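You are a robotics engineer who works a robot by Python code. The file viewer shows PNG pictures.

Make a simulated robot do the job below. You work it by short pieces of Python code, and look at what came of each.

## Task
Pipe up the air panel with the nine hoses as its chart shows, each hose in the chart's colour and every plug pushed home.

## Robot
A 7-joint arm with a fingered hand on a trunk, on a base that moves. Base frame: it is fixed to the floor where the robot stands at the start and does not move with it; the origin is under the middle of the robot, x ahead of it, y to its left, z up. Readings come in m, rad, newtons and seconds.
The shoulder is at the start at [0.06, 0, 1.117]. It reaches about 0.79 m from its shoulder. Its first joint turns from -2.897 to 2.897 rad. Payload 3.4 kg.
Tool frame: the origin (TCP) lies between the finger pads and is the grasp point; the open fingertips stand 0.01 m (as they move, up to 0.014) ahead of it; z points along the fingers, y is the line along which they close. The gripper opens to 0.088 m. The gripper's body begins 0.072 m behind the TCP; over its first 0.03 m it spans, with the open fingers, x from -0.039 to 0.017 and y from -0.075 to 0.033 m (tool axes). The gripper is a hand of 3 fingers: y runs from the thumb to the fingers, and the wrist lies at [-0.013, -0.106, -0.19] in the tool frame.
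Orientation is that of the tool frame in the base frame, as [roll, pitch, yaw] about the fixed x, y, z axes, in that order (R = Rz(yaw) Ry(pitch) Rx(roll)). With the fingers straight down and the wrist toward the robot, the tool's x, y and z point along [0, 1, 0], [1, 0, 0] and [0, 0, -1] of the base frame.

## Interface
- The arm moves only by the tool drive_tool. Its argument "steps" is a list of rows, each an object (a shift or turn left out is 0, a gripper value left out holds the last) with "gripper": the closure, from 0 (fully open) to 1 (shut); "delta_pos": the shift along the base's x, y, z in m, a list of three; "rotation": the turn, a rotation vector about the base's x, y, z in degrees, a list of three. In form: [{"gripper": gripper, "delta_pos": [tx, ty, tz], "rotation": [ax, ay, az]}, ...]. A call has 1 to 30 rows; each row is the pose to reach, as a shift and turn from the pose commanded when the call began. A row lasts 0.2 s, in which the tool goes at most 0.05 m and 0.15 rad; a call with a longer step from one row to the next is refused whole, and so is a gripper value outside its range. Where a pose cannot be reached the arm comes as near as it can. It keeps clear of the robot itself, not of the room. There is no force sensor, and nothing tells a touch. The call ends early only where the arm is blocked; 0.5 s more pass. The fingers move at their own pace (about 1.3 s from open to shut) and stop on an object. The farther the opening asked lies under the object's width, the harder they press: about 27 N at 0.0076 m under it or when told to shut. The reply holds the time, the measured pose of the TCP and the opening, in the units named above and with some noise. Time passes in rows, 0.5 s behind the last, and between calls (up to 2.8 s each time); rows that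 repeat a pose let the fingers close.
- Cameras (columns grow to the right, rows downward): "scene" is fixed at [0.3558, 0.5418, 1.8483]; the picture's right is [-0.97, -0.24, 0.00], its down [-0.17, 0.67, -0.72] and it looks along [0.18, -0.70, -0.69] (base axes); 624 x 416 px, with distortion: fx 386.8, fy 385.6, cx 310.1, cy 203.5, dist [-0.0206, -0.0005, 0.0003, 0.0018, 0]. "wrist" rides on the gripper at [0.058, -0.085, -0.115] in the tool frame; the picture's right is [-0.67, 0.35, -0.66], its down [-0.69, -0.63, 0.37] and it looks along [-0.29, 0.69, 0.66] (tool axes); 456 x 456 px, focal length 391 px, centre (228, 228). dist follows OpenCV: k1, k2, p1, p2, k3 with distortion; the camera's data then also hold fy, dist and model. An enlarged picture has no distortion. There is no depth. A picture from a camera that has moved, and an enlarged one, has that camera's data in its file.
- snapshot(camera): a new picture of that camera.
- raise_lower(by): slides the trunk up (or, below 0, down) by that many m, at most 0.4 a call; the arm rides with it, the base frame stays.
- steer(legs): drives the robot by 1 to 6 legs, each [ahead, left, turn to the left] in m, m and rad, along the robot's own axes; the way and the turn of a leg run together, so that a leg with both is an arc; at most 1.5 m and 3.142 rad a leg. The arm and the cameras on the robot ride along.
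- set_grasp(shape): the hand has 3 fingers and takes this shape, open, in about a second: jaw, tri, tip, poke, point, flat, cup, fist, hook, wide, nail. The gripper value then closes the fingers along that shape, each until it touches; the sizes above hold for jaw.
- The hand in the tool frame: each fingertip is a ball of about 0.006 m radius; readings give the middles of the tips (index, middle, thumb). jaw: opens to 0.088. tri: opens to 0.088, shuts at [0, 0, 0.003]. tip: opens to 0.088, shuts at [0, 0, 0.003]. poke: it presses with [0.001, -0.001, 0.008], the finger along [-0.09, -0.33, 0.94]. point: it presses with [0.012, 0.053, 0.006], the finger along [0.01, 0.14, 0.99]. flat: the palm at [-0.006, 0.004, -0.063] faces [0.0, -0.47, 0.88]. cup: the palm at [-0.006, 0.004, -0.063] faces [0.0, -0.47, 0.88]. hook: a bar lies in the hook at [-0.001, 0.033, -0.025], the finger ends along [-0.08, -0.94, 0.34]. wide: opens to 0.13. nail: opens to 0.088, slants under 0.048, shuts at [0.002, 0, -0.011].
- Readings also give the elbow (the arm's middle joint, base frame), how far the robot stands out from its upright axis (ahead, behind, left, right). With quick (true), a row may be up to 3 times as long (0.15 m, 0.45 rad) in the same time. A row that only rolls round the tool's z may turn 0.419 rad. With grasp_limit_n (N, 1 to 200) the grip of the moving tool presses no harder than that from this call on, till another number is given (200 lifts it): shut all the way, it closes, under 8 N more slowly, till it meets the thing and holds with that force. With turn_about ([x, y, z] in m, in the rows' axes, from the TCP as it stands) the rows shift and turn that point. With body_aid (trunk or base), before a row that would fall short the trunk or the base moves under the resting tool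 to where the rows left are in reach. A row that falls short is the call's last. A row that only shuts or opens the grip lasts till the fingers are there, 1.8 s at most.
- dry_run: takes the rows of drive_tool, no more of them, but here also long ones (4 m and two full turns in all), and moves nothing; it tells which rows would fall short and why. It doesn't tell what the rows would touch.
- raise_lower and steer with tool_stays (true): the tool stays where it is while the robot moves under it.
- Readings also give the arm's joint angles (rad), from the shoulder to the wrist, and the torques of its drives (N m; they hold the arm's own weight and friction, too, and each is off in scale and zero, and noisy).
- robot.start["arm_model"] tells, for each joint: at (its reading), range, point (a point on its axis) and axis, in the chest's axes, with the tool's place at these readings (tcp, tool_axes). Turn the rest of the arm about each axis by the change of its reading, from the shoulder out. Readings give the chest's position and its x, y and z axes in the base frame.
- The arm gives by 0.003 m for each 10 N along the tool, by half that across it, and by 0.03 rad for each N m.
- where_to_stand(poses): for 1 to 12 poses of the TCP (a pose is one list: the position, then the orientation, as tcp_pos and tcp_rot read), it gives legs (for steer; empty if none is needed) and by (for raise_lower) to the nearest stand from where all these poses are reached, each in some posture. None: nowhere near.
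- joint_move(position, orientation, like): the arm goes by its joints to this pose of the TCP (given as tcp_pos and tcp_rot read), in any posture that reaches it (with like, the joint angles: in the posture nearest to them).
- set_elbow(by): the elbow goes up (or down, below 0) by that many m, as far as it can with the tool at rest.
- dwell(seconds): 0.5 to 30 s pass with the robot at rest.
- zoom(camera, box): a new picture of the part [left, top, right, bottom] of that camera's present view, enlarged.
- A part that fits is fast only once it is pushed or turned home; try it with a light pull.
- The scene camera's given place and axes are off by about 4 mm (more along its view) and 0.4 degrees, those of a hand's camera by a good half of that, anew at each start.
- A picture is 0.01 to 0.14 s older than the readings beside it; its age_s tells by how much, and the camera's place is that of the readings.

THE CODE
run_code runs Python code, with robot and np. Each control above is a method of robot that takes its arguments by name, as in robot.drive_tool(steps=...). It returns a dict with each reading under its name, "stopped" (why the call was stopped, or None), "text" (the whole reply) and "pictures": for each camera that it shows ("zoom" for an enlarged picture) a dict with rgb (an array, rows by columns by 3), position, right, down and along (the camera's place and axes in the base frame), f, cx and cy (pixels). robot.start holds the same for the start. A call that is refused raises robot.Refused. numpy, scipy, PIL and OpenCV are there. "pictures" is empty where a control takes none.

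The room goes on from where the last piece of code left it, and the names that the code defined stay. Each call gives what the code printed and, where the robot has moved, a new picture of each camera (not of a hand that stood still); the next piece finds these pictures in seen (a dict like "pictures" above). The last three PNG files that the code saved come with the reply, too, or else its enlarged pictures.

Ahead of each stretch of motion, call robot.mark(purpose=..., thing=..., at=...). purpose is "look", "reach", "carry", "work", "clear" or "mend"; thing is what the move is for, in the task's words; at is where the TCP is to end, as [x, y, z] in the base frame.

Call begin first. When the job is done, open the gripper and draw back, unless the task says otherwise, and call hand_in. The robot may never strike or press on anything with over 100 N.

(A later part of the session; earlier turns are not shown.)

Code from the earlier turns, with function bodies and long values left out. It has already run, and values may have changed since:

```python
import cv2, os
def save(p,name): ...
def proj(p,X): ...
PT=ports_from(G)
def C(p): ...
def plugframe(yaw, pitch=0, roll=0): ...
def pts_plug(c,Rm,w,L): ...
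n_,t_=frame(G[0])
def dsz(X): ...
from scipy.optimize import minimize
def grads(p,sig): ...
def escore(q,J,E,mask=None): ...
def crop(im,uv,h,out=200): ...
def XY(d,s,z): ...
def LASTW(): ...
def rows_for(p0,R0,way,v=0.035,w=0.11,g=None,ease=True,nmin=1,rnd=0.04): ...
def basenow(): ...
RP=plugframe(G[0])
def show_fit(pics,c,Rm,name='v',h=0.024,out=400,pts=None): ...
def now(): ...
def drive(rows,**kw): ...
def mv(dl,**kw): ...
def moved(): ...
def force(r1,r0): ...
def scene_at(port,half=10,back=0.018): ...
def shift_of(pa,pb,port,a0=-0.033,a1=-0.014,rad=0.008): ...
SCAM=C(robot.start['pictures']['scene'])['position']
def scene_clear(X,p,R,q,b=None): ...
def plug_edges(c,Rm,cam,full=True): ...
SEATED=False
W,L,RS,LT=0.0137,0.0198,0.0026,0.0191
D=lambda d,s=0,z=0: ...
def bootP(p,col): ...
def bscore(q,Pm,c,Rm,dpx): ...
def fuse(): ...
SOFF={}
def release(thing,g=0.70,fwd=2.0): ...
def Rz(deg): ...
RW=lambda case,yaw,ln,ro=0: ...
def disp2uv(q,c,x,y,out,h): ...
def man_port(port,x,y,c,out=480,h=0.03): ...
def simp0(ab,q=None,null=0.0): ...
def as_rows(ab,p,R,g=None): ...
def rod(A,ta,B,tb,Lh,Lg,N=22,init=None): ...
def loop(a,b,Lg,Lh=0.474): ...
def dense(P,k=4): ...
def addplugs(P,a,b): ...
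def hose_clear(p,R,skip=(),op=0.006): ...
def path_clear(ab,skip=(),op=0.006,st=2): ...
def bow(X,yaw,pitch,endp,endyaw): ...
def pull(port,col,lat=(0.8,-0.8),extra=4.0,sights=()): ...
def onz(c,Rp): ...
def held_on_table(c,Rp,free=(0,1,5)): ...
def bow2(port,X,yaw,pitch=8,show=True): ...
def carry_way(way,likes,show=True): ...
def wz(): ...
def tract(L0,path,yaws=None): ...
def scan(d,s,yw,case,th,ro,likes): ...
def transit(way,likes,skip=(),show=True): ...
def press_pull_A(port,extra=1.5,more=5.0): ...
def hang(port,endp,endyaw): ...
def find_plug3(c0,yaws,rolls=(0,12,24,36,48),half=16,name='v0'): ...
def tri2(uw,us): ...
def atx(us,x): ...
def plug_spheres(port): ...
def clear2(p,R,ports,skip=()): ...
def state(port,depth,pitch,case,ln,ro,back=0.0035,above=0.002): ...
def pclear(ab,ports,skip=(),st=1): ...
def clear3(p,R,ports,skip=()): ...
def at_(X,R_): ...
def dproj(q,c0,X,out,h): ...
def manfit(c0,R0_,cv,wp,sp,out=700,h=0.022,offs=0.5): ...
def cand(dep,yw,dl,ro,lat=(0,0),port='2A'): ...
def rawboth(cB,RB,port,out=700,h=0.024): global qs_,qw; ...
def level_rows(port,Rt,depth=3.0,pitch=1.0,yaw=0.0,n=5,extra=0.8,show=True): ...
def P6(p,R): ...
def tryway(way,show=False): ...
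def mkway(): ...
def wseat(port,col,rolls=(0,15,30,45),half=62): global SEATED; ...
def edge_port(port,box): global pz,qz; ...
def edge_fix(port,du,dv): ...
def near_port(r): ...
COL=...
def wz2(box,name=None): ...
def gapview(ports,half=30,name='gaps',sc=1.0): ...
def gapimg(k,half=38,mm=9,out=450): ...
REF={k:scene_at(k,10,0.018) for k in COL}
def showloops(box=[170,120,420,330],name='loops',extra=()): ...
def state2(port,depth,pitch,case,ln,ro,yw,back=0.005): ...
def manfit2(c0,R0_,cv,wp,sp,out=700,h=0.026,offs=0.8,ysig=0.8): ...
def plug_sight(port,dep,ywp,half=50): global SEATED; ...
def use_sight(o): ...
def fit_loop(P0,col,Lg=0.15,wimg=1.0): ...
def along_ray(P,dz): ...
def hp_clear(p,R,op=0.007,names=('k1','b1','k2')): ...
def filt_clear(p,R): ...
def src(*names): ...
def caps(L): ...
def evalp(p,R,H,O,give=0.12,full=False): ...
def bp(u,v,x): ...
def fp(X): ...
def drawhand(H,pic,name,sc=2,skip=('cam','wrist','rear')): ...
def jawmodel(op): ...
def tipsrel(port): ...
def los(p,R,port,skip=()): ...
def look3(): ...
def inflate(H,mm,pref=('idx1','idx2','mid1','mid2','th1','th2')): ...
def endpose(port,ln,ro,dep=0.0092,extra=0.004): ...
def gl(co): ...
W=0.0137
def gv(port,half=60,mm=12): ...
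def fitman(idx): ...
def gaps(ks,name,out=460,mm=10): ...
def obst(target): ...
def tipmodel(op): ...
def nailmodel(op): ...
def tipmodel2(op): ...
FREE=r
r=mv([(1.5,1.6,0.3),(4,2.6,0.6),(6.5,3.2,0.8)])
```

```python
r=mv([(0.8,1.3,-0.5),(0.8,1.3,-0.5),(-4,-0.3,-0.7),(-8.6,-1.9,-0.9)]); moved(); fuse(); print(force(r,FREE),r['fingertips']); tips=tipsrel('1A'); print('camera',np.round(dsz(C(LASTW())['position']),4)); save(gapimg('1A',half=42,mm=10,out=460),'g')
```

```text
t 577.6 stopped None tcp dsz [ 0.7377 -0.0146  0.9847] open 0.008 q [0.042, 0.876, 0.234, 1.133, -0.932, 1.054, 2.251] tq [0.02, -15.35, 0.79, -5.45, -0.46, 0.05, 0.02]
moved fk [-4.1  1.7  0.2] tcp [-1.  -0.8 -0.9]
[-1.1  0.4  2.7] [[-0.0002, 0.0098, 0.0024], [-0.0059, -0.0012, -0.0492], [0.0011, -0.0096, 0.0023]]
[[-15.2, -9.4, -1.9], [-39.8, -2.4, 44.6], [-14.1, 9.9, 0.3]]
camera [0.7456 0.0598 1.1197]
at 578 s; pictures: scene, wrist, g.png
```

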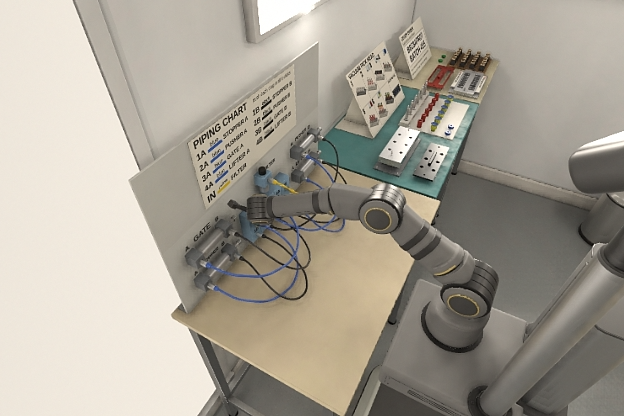

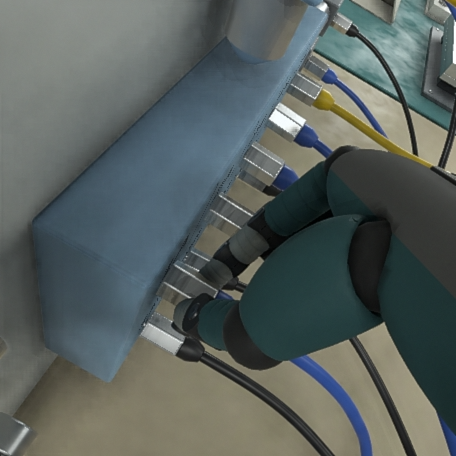

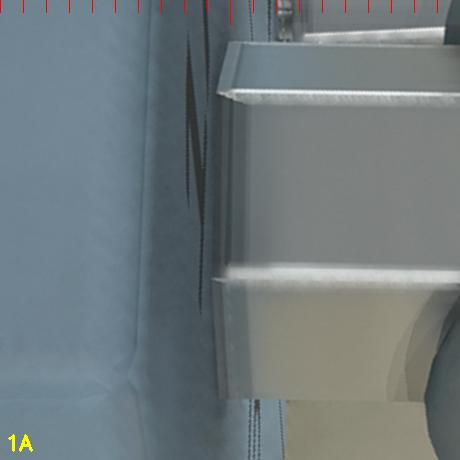

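```python
r=release('blue hose, plug 1A',g=0.76,fwd=0.0); fuse(); print(r['fingertips']); tips=tipsrel('1A'); print('camera',np.round(dsz(C(LASTW())['position']),4))
gaps(['1A','2A','3A','1B','2B','4A'],'g')
for k in ('STA','GAA','STB','GAB'): print(k,np.round(proj(C(LASTW()),PT[k])))
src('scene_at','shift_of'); print(REF.keys())
```

```text
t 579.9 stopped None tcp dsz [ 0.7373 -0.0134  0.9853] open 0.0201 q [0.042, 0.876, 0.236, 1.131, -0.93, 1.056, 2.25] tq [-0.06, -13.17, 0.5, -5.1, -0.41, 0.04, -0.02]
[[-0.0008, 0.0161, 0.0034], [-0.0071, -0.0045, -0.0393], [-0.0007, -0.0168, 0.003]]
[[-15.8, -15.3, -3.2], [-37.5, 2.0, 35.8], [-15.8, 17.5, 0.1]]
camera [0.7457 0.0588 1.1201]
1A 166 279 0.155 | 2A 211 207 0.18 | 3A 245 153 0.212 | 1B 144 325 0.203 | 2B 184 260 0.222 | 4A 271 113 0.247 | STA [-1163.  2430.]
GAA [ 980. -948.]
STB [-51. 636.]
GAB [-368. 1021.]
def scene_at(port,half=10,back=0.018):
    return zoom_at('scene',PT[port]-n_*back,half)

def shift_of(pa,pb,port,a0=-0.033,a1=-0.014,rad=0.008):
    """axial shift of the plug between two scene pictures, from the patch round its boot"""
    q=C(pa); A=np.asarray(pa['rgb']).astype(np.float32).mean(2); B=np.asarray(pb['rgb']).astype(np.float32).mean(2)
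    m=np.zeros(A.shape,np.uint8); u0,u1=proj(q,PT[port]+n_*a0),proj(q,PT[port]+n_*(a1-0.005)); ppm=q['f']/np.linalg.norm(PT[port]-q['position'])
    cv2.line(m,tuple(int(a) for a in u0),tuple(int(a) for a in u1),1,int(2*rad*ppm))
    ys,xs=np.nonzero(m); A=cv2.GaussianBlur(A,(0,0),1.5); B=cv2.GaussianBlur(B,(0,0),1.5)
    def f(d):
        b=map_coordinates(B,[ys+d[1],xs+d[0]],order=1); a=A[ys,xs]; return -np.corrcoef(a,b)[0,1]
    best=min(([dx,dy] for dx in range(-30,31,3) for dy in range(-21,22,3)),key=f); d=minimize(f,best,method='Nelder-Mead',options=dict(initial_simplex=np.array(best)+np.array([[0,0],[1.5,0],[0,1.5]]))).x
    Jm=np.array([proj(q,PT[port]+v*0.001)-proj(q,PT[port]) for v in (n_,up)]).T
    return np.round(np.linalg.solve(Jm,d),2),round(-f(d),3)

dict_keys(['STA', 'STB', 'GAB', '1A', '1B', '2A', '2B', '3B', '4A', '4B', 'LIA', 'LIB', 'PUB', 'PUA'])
at 580 s; pictures: scene, wrist, g.png
```

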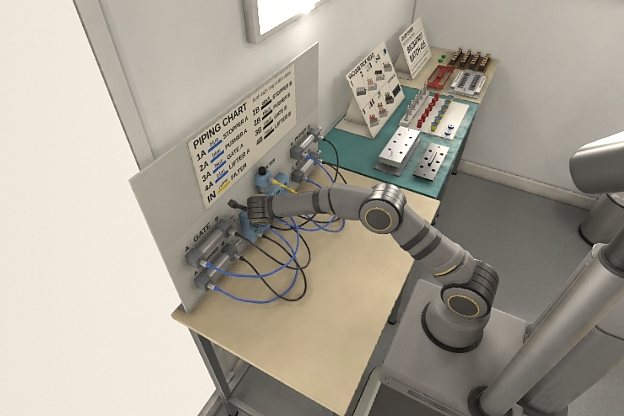

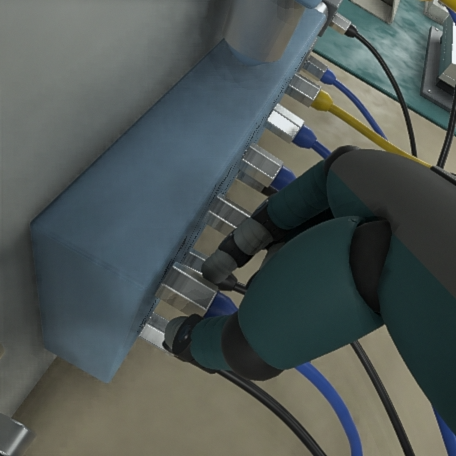

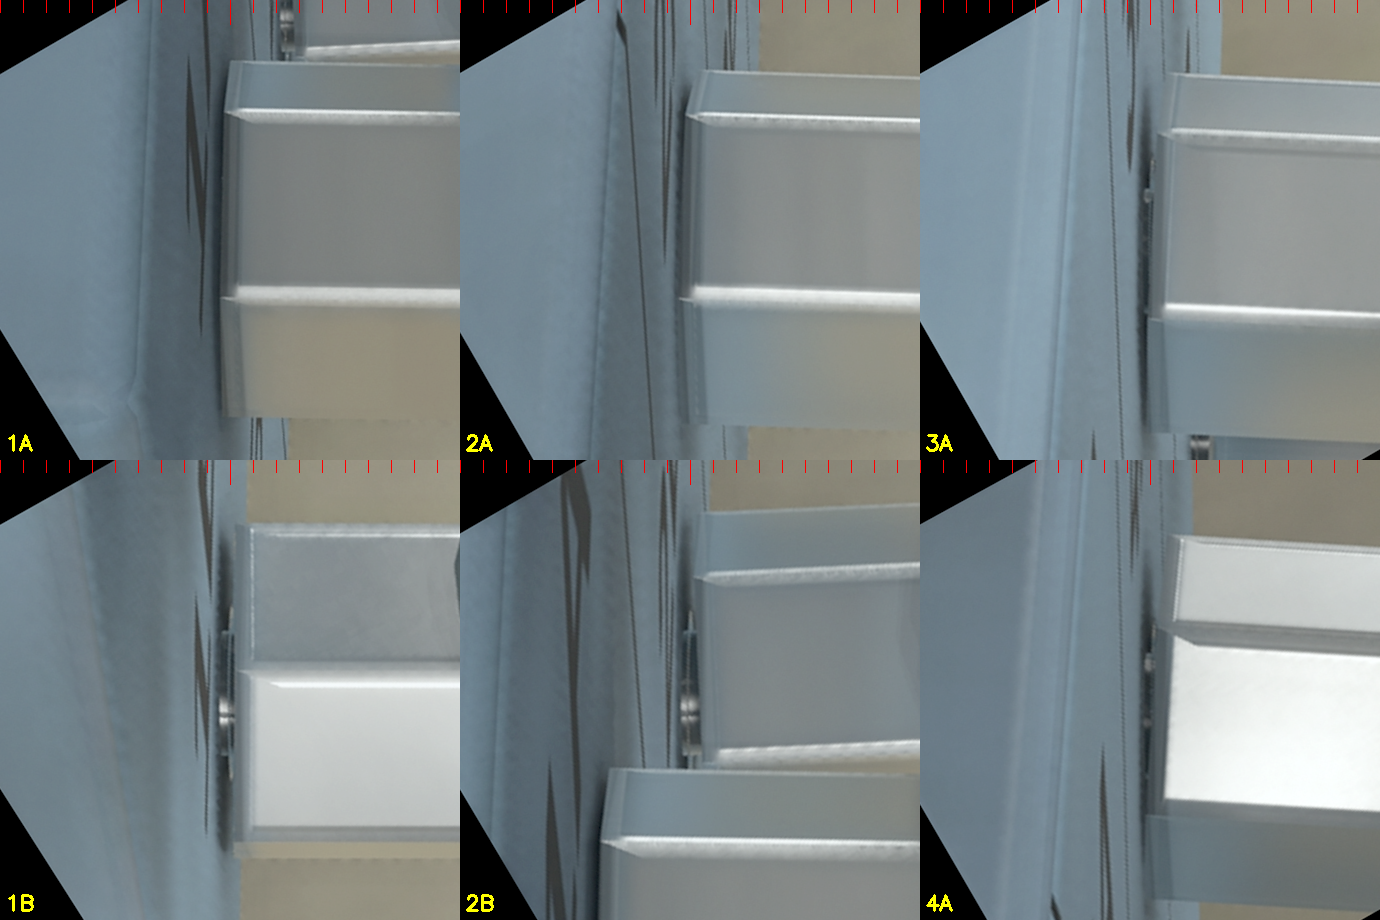

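```python
def seated2(port,col):
    global SEATED
    SEATED=True; ps=scene_at(port,10,0.014); q=C(ps); pp=q['f']/np.linalg.norm(PT[port]-q['position'])/1000; Pm=bootP(ps,col); out=[]
    pre={sg:(grads(q,max(1,sg*pp)),cv2.GaussianBlur(Pm,(0,0),max(1,sg*pp))) for sg in (0.5,0.25,0.12)}
    def un_(x):
        Rm=RP@plugframe(*np.radians([x[1]*3,x[2]*3,x[3]*6])); return PT[port]+SOFF[port]+n_*0.0042+Rm[:,0]*((x[0]-4.2)/1000-LT),Rm
    for ro in np.arange(0,10,1.67):
      for yw in (-1,1):
        x=np.array([8.6,yw,1.0,ro])
        for sg in (0.5,0.25,0.12):
            J,Bm=pre[sg]
            def f(x):
                c,Rm=un_(x); return -escore(q,J,plug_edges(c,Rm,q['position']))-0.4*bscore(q,Bm,c,Rm,max(1.5,sg*pp))+0.02*max(0,np.hypot(x[1],x[2])-2.2)**2
            so=minimize(f,x,method='Nelder-Mead',options=dict(initial_simplex=np.vstack([x,x+np.eye(4)*sg*1.5]),xatol=0.02,fatol=1e-4)); x=so.x
        out.append((so.fun,x))
    x=min(out,key=lambda a:a[0])[1]; c,Rm=un_(x); print(port,'gap',round(9.2-x[0],2),'ypr',np.round(x[1:]*[3,3,6],1),'score',round(-min(o[0] for o in out),2))
    show_fit([q],c,Rm,h=0.022,out=450,name='tmp_'+port); SEATED=False; return c,Rm,ps
FT={k:seated2(k,COL[k]) for k in ('STB','GAA','STA')}
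```

```text
STB gap -1.16 ypr [ 0.5  6.5 25.7] score 0.57
GAA gap 0.42 ypr [ 0.6  1.9 39.7] score 0.65
STA gap 0.33 ypr [  2.2   3.7 -20.2] score 0.66
at 580 s; pictures: tmp_STB.png, tmp_GAA.png, tmp_STA.png
```

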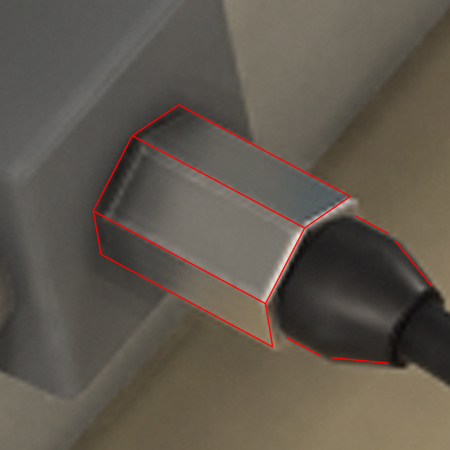

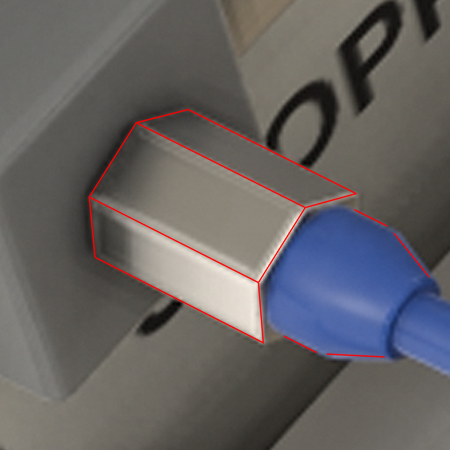

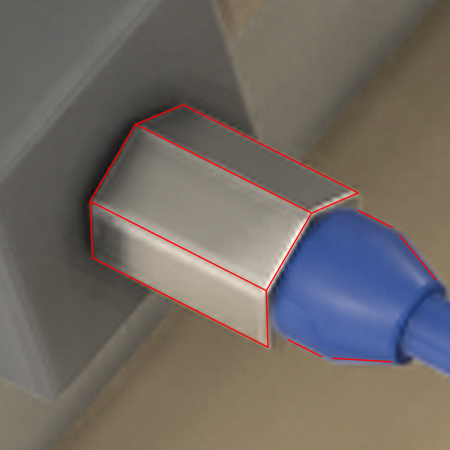

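```python
for k in ('STA','STB','GAB'):
    try: print(k,shift_of(REF[k],scene_at(k,10,0.018),k))
    except Exception as e: print(k,e)
p,R=now(); ON=obst('none'); b=basenow()
for end in ((0.52,-0.02,1.12),(0.48,-0.04,1.10),(0.46,-0.08,1.10)):
    Re=RW('A',0,25,10); way=[(p+D(-3,1,24),R),(XY(0.70,-0.008,1.06),R),(XY(0.61,-0.012,1.11),RW('A',0,24,8)),(XY(*end),Re)]
    rows,ab=rows_for(p,R,way,v=0.04,w=0.12,rnd=0.02); q_=simp0(ab)
    print(end,len(ab),[round(evalp(a,B,tipmodel2(21 if i<2 else 50 if i<4 else 88),ON,give=0)*1000) for i,(a,B) in enumerate(ab)],min((round(scene_clear(PT[k]-n_*0.015,*ab[-1],q_),3),k) for k in PT))
```

```text
STA (array([0.01, 0.02]), np.float64(0.997))
STB (array([ 0.11, -0.08]), np.float64(0.999))
GAB (array([ 0.11, -0.16]), np.float64(0.989))
sim end [ 0.22 -0.19  0.29  2.12 -0.58  0.95  2.11] err 0.0 elbow [0.126 0.039 1.381] min|J6| 0.95 margin [2.64 1.22 2.25 0.45 1.94 0.89 0.77]
Traceback (most recent call last):
  File "code460", line 8, in <module>
    print(end,len(ab),[round(evalp(a,B,tipmodel2(21 if i<2 else 50 if i<4 else 88),ON,give=0)*1000) for i,(a,B) in enumerate(ab)],min((round(scene_clear(PT[k]-n_*0.015,*ab[-1],q_),3),k) for k in PT))
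                             ~~~~~^^^^^^^^^^^^^^^^^^^^^^^^^^^^^^^^^^^^^^^^^^^^^^^^^^^^^^^^^^^
  File "code353", line 27, in evalp
    Dg=Dm+give*O[3][near][None]; best=Dg.min(); o={}
                                      ~~~~~~^^
ValueError: zero-size array to reduction operation minimum which has no identity
at 580 s; pictures: 1975_zoom.png, 1976_zoom.png, 1977_zoom.png
```

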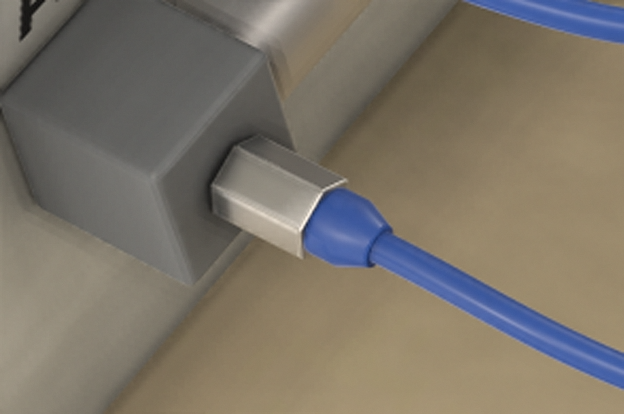

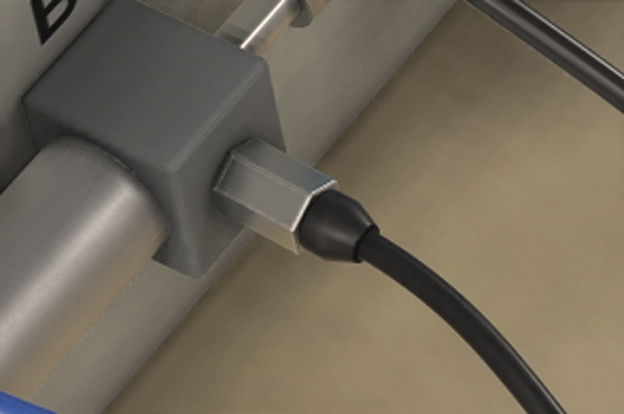

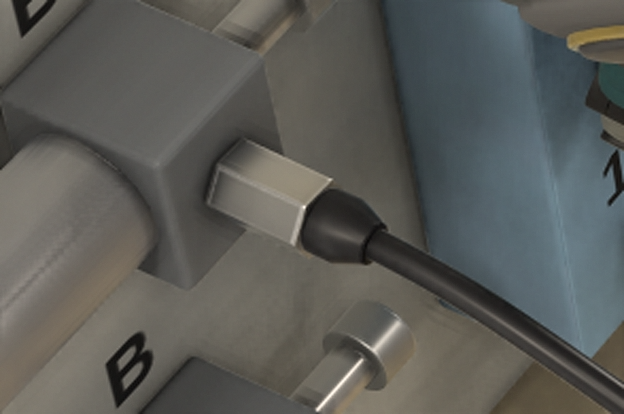

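```python
def clr(a,B,H):
    try: return round(evalp(a,B,H,ON,give=0)*1000)
    except ValueError: return 150
p,R=now(); Re=RW('A',0,10,8); pe=XY(0.535,-0.01,1.10)
way=[(p+D(-3,1,24),R),(XY(0.70,-0.006,1.055),R),(XY(0.62,-0.008,1.09),RW('A',0,16,7)),(pe,Re)]
rows,ab=rows_for(p,R,way,v=0.036,w=0.12,rnd=0.02); q_=simp0(ab)
gs=[0.76,0.76,0.76]+[0.0]*(len(ab)-3); ops=[21,21,21,35,50,65,80]+[88]*10
cl=[clr(a,B,tipmodel2(o_)) for (a,B),o_ in zip(ab,ops)]; print([np.round(dsz(a),3).tolist() for a,B in ab],cl,min((round(scene_clear(PT[k]-n_*0.015,*ab[-1],q_),3),k) for k in PT))
rows=as_rows(ab,p,R)
for x,g in zip(rows,gs): x['gripper']=g
d=robot.dry_run(steps=rows)['text']; print(d[:60])
if d.startswith('every') and min(cl[1:])>=5:
    robot.mark(purpose='clear',thing='air panel',at=[float(a) for a in pe]); r=drive(rows); print(r['opening'],r['fingertips'])
    pz_=robot.zoom(camera='scene',box=[175,115,365,315])['pictures']['zoom']; save(cv2.resize(np.asarray(pz_['rgb']).astype(np.uint8),None,fx=2,fy=2,interpolation=cv2.INTER_CUBIC),'all')
```

```text
sim end [ 0.21  0.06  0.35  1.88 -0.59  1.19  2.  ] err 0.0 elbow [0.19  0.027 1.377] min|J6| 1.07 margin [2.65 1.22 2.22 0.68 1.94 0.82 0.76]
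[[0.736, -0.014, 0.998], [0.724, -0.011, 1.024], [0.703, -0.007, 1.05], [0.674, -0.007, 1.066], [0.643, -0.007, 1.08], [0.611, -0.008, 1.091], [0.577, -0.009, 1.095], [0.549, -0.01, 1.098], [0.535, -0.01, 1.1]] [6, 23, 46, 44, 50, 60, 75, 93, 103] (np.float64(-0.015), 'LIA')
every row is in reach
fingertips at the last pose, as now be
t 582.2 stopped None tcp dsz [ 0.5323 -0.0123  1.1005] open 0.0764 q [0.218, 0.059, 0.342, 1.876, -0.592, 1.19, 1.99] tq [0.29, -6.58, -0.23, -5.24, -0.32, 0.07, -0.04]
0.0764 [[0.0001, 0.0502, 0.0015], [-0.0071, -0.0045, -0.0393], [-0.0004, -0.0498, 0.0017]]
at 582 s; pictures: scene, wrist, all.png
```

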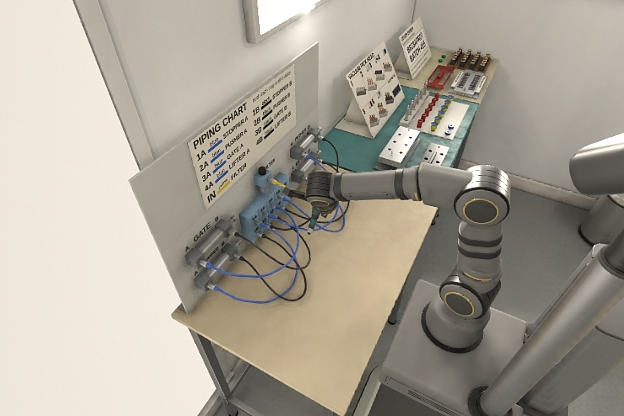

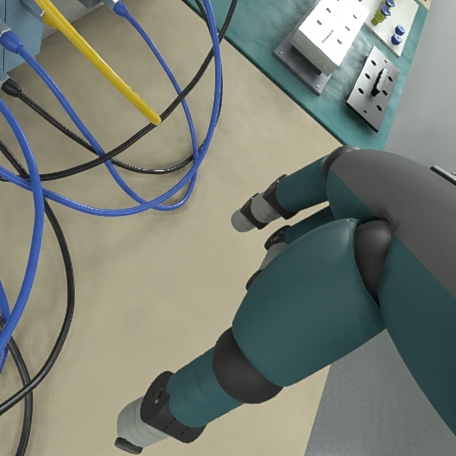

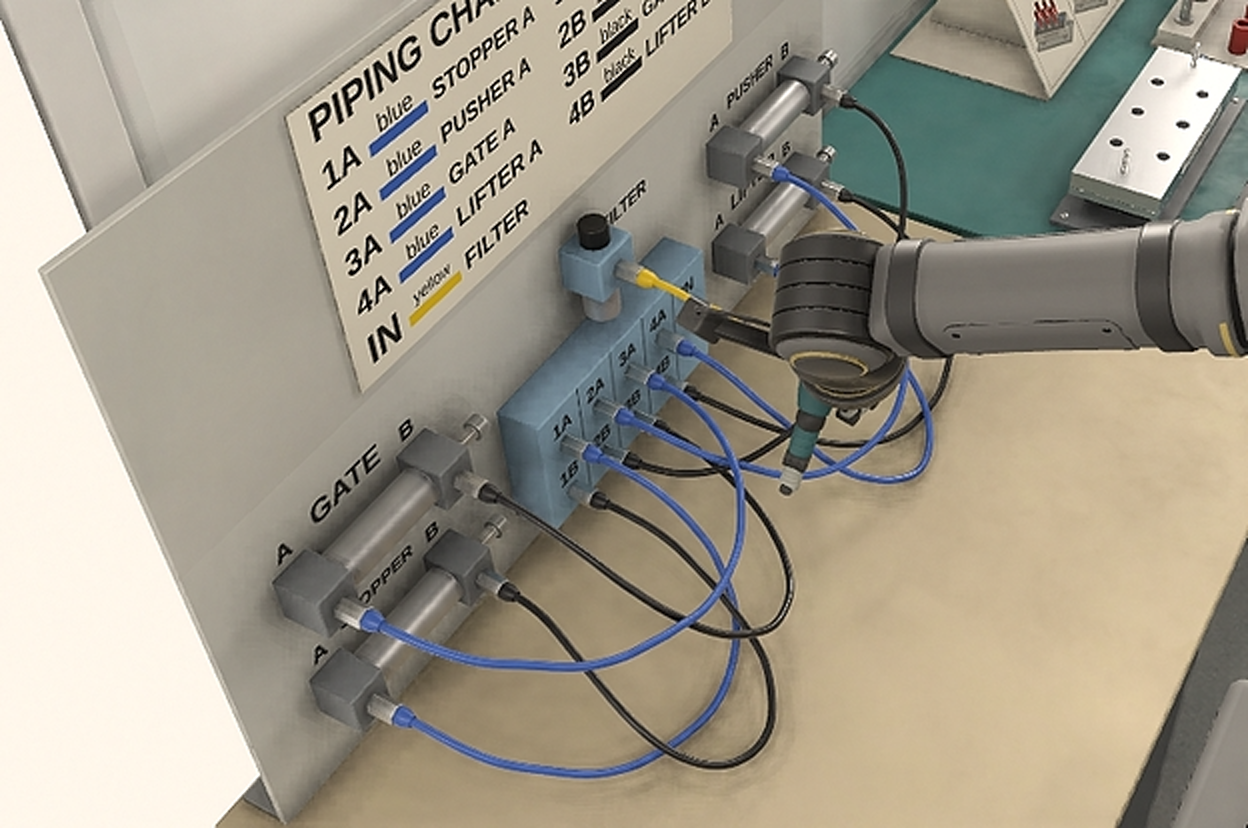

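```python
for k in ('PUB','LIB','PUA','1B','2B','4B'):
    try: print(k,shift_of(REF[k],scene_at(k,10,0.018),k))
    except Exception as e: print(k,e)
for k in ('1A','2A','3A','4A','PUA','FIL'): seated2(k,COL[k])
ims=[]
for k in ('1A','2A','3A','4A','IN','FIL','1B','2B','3B','4B','STA','STB','GAA','GAB','PUA','PUB','LIA','LIB'):
    ps=scene_at(k,10,0.014); q=C(ps); im=crop(np.asarray(ps['rgb']).astype(np.uint8),proj(q,PT[k]-n_*0.014),q['f']/np.linalg.norm(PT[k]-SCAM)*0.024,230).copy(); cv2.putText(im,k,(4,222),0,0.7,(255,255,0),2); ims.append(im)
pz_=robot.zoom(camera='scene',box=[180,55,305,215])['pictures']['zoom']; save(cv2.resize(np.asarray(pz_['rgb']).astype(np.uint8),None,fx=2,fy=2,interpolation=cv2.INTER_CUBIC),'chart')
pz_=robot.zoom(camera='wrist',box=[0,0,240,240])['pictures']['zoom']; save(cv2.resize(np.asarray(pz_['rgb']).astype(np.uint8),None,fx=1.5,fy=1.5,interpolation=cv2.INTER_CUBIC),'wz')
save(np.vstack([np.hstack(ims[i:i+6]) for i in (0,6,12)]),'plugs')
```

```text
PUB (array([-7.37, -2.3 ]), np.float64(0.462))
LIB (array([-0.  , -0.04]), np.float64(1.0))
PUA (array([-0.09, -0.62]), np.float64(0.654))
1B (array([ 0.3 , -0.36]), np.float64(0.996))
2B (array([-0.21,  0.32]), np.float64(0.924))
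4B (array([-0.17,  0.26]), np.float64(0.784))
1A gap -1.44 ypr [ 2.9  5.7 39.5] score 0.54
2A gap -1.1 ypr [ 1.1  4.3 30.1] score 0.54
3A gap -1.19 ypr [ 2.4  6.5 17.5] score 0.53
4A gap -0.93 ypr [ 1.5  6.9 61.3] score 0.52
PUA gap -1.12 ypr [2.4 6.4 4.3] score 0.63
FIL gap -0.47 ypr [ 0.7  1.2 59.3] score 0.59
at 602 s; pictures: chart.png, wz.png, plugs.png
```

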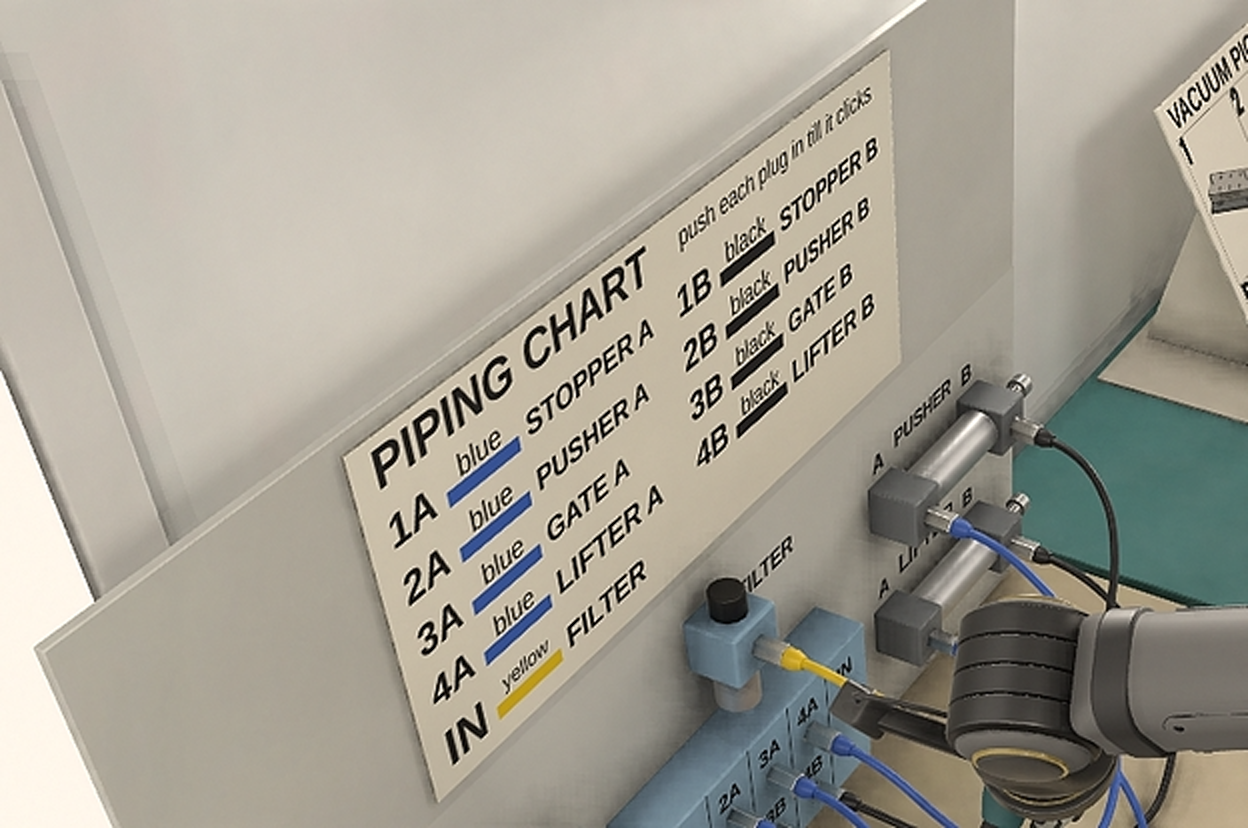

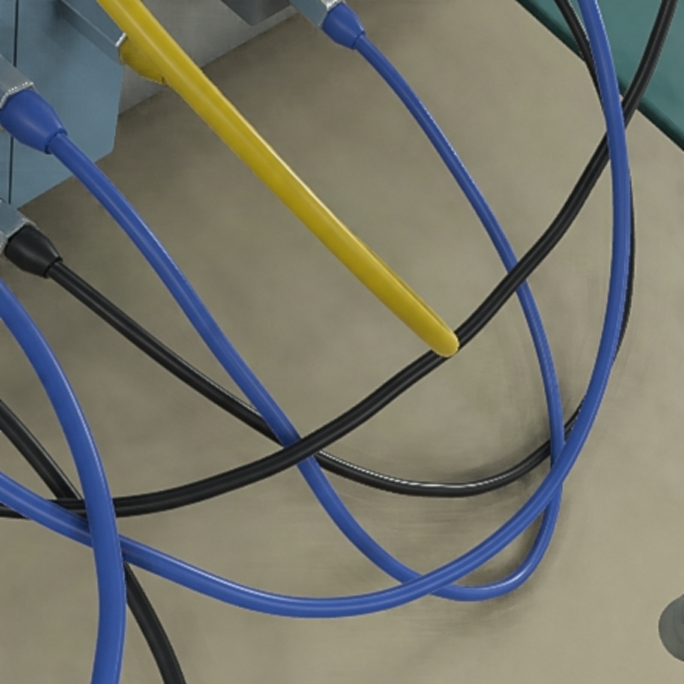

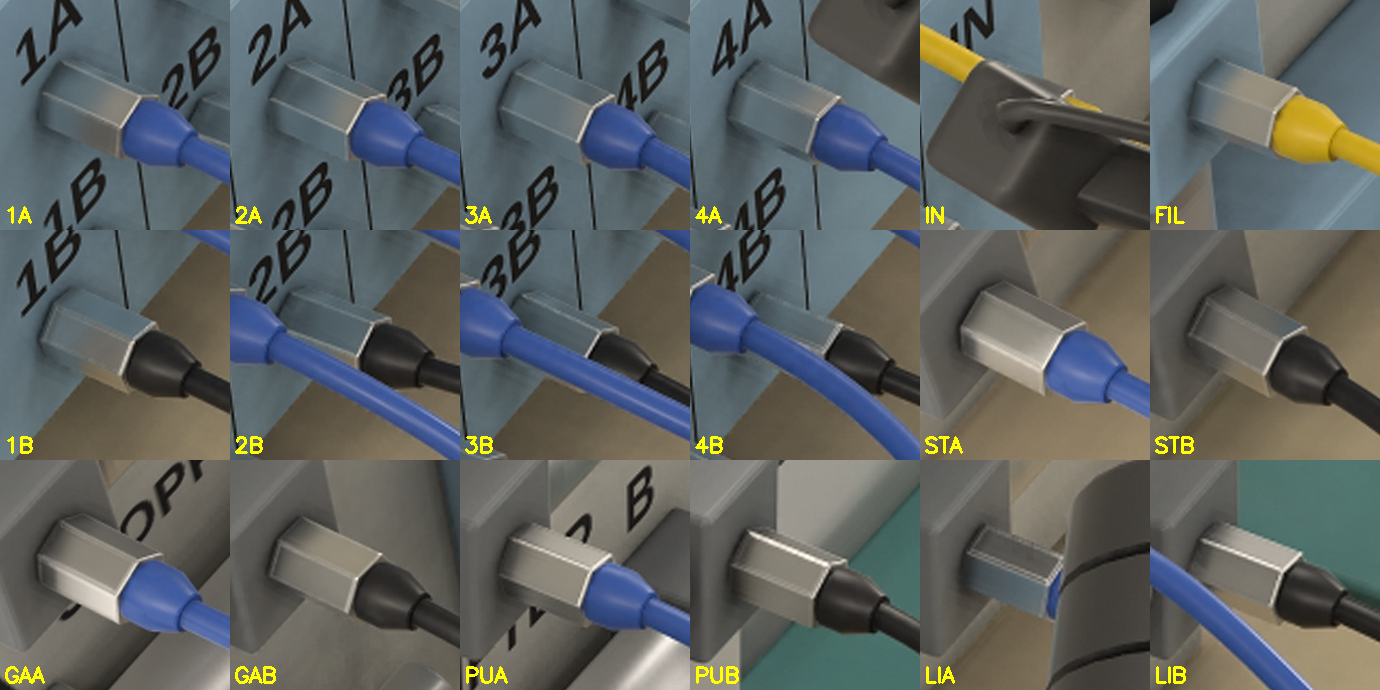

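```python
def ov(k,gap,ypr_,out=520,h=0.02,pic=None):
    ps=scene_at(k,10,0.018) if pic is None else pic; q=C(ps); Rm=RP@plugframe(*np.radians(ypr_)); c=PT[k]+SOFF[k]+n_*0.0042+Rm[:,0]*((9.2-gap-4.2)/1000-LT); cv=PT[k]+SOFF[k]-n_*0.012
    im=crop(np.asarray(ps['rgb']).astype(np.uint8),proj(q,cv),h*q['f']/np.linalg.norm(cv-q['position']),out).copy(); F_,B_=pts_plug(c,Rm,W,L)
    for X in list(F_)+list(B_):
        u=dproj(q,cv,X,out,h); cv2.circle(im,(int(u[0]*16),int(u[1]*16)),32,(255,0,0),-1,cv2.LINE_AA,4)
    cv2.putText(im,k,(4,out-8),0,0.8,(255,255,0),2); return im
for k in ('PUB','LIB','GAB'): seated2(k,COL[k])
save(np.vstack([np.hstack([ov('PUB',0.6,(-3,3,12),pic=REF['PUB']),ov('PUB',0.6,(-3,3,12)),ov('PUA',0.4,(-2,3,4))]),np.hstack([ov('STA',0.5,(2.2,3.7,-20.2)),ov('GAA',0.35,(0.6,1.9,39.7)),ov('STB',0.45,(0,3,25.7))])]),'cmp')
```

```text
PUB gap 0.91 ypr [-4.2  2.8 24. ] score 0.59
LIB gap 1.02 ypr [-4.  -0.4  0.6] score 0.64
GAB gap 0.41 ypr [ 0.7  2.7 57.8] score 0.59
at 610 s; pictures: tmp_LIB.png, tmp_GAB.png, cmp.png
```

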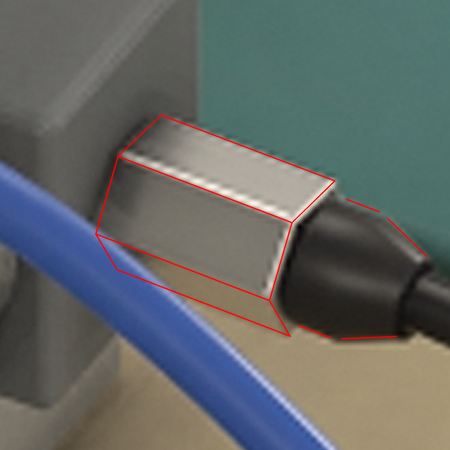

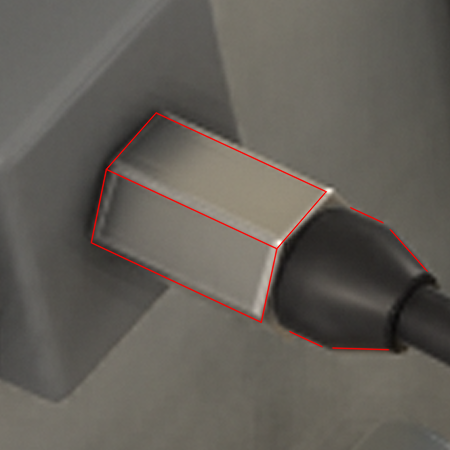

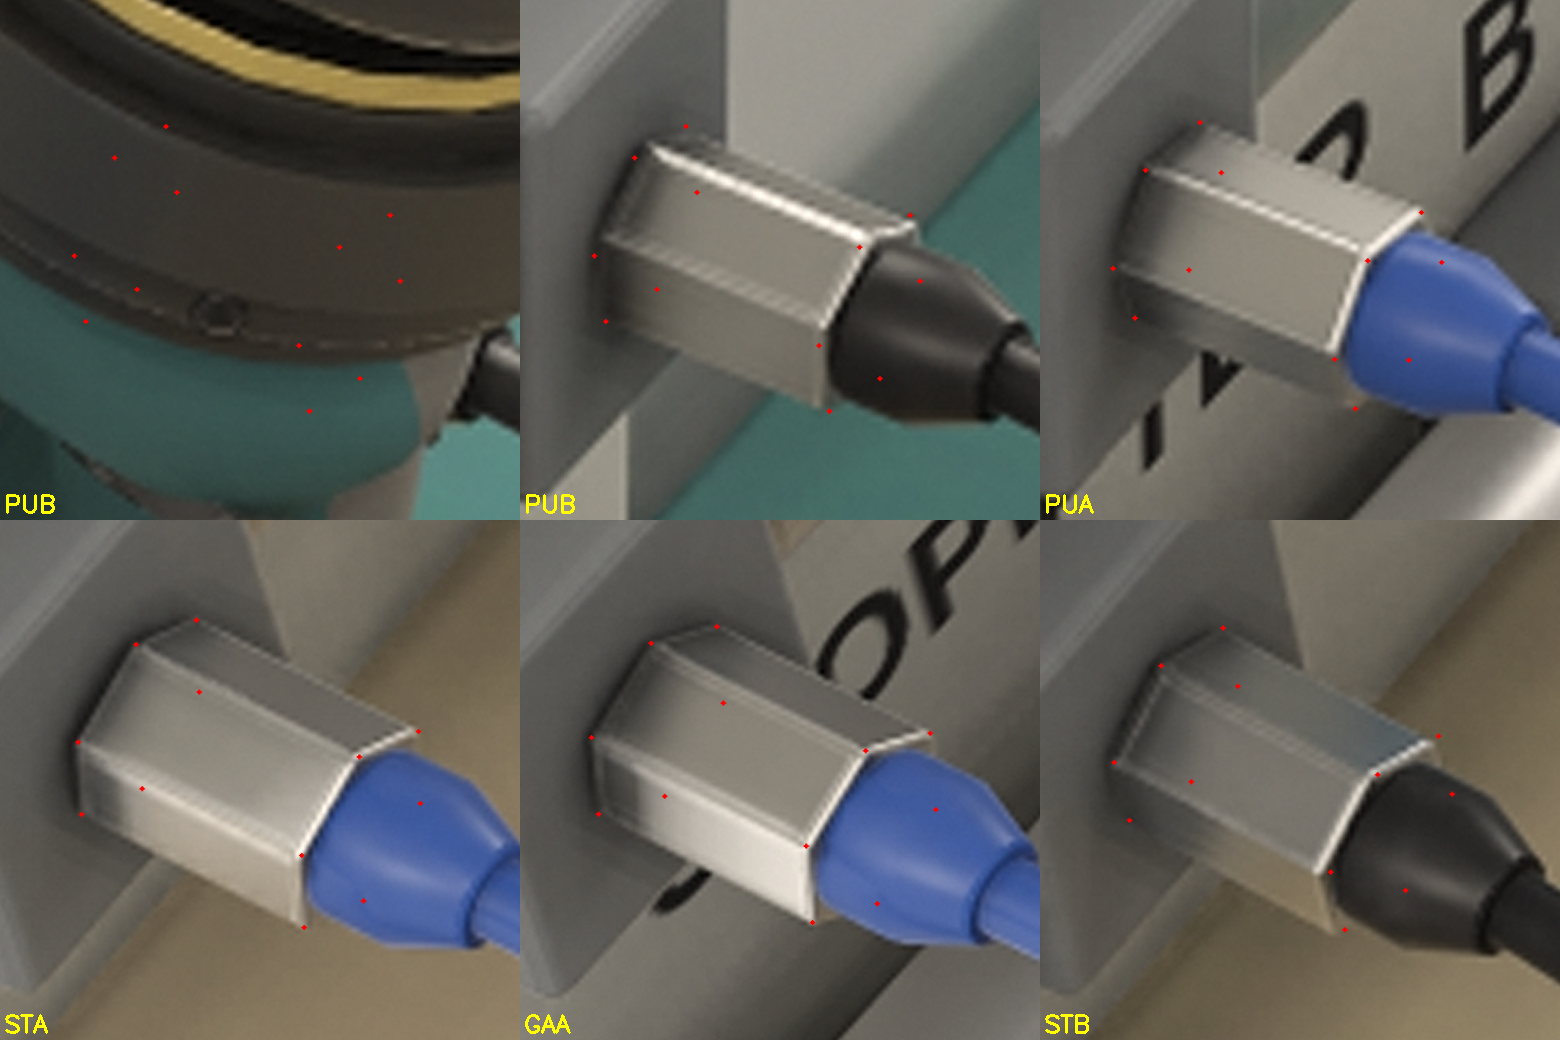

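Request:
hand_in()

```text
Handed in.
```

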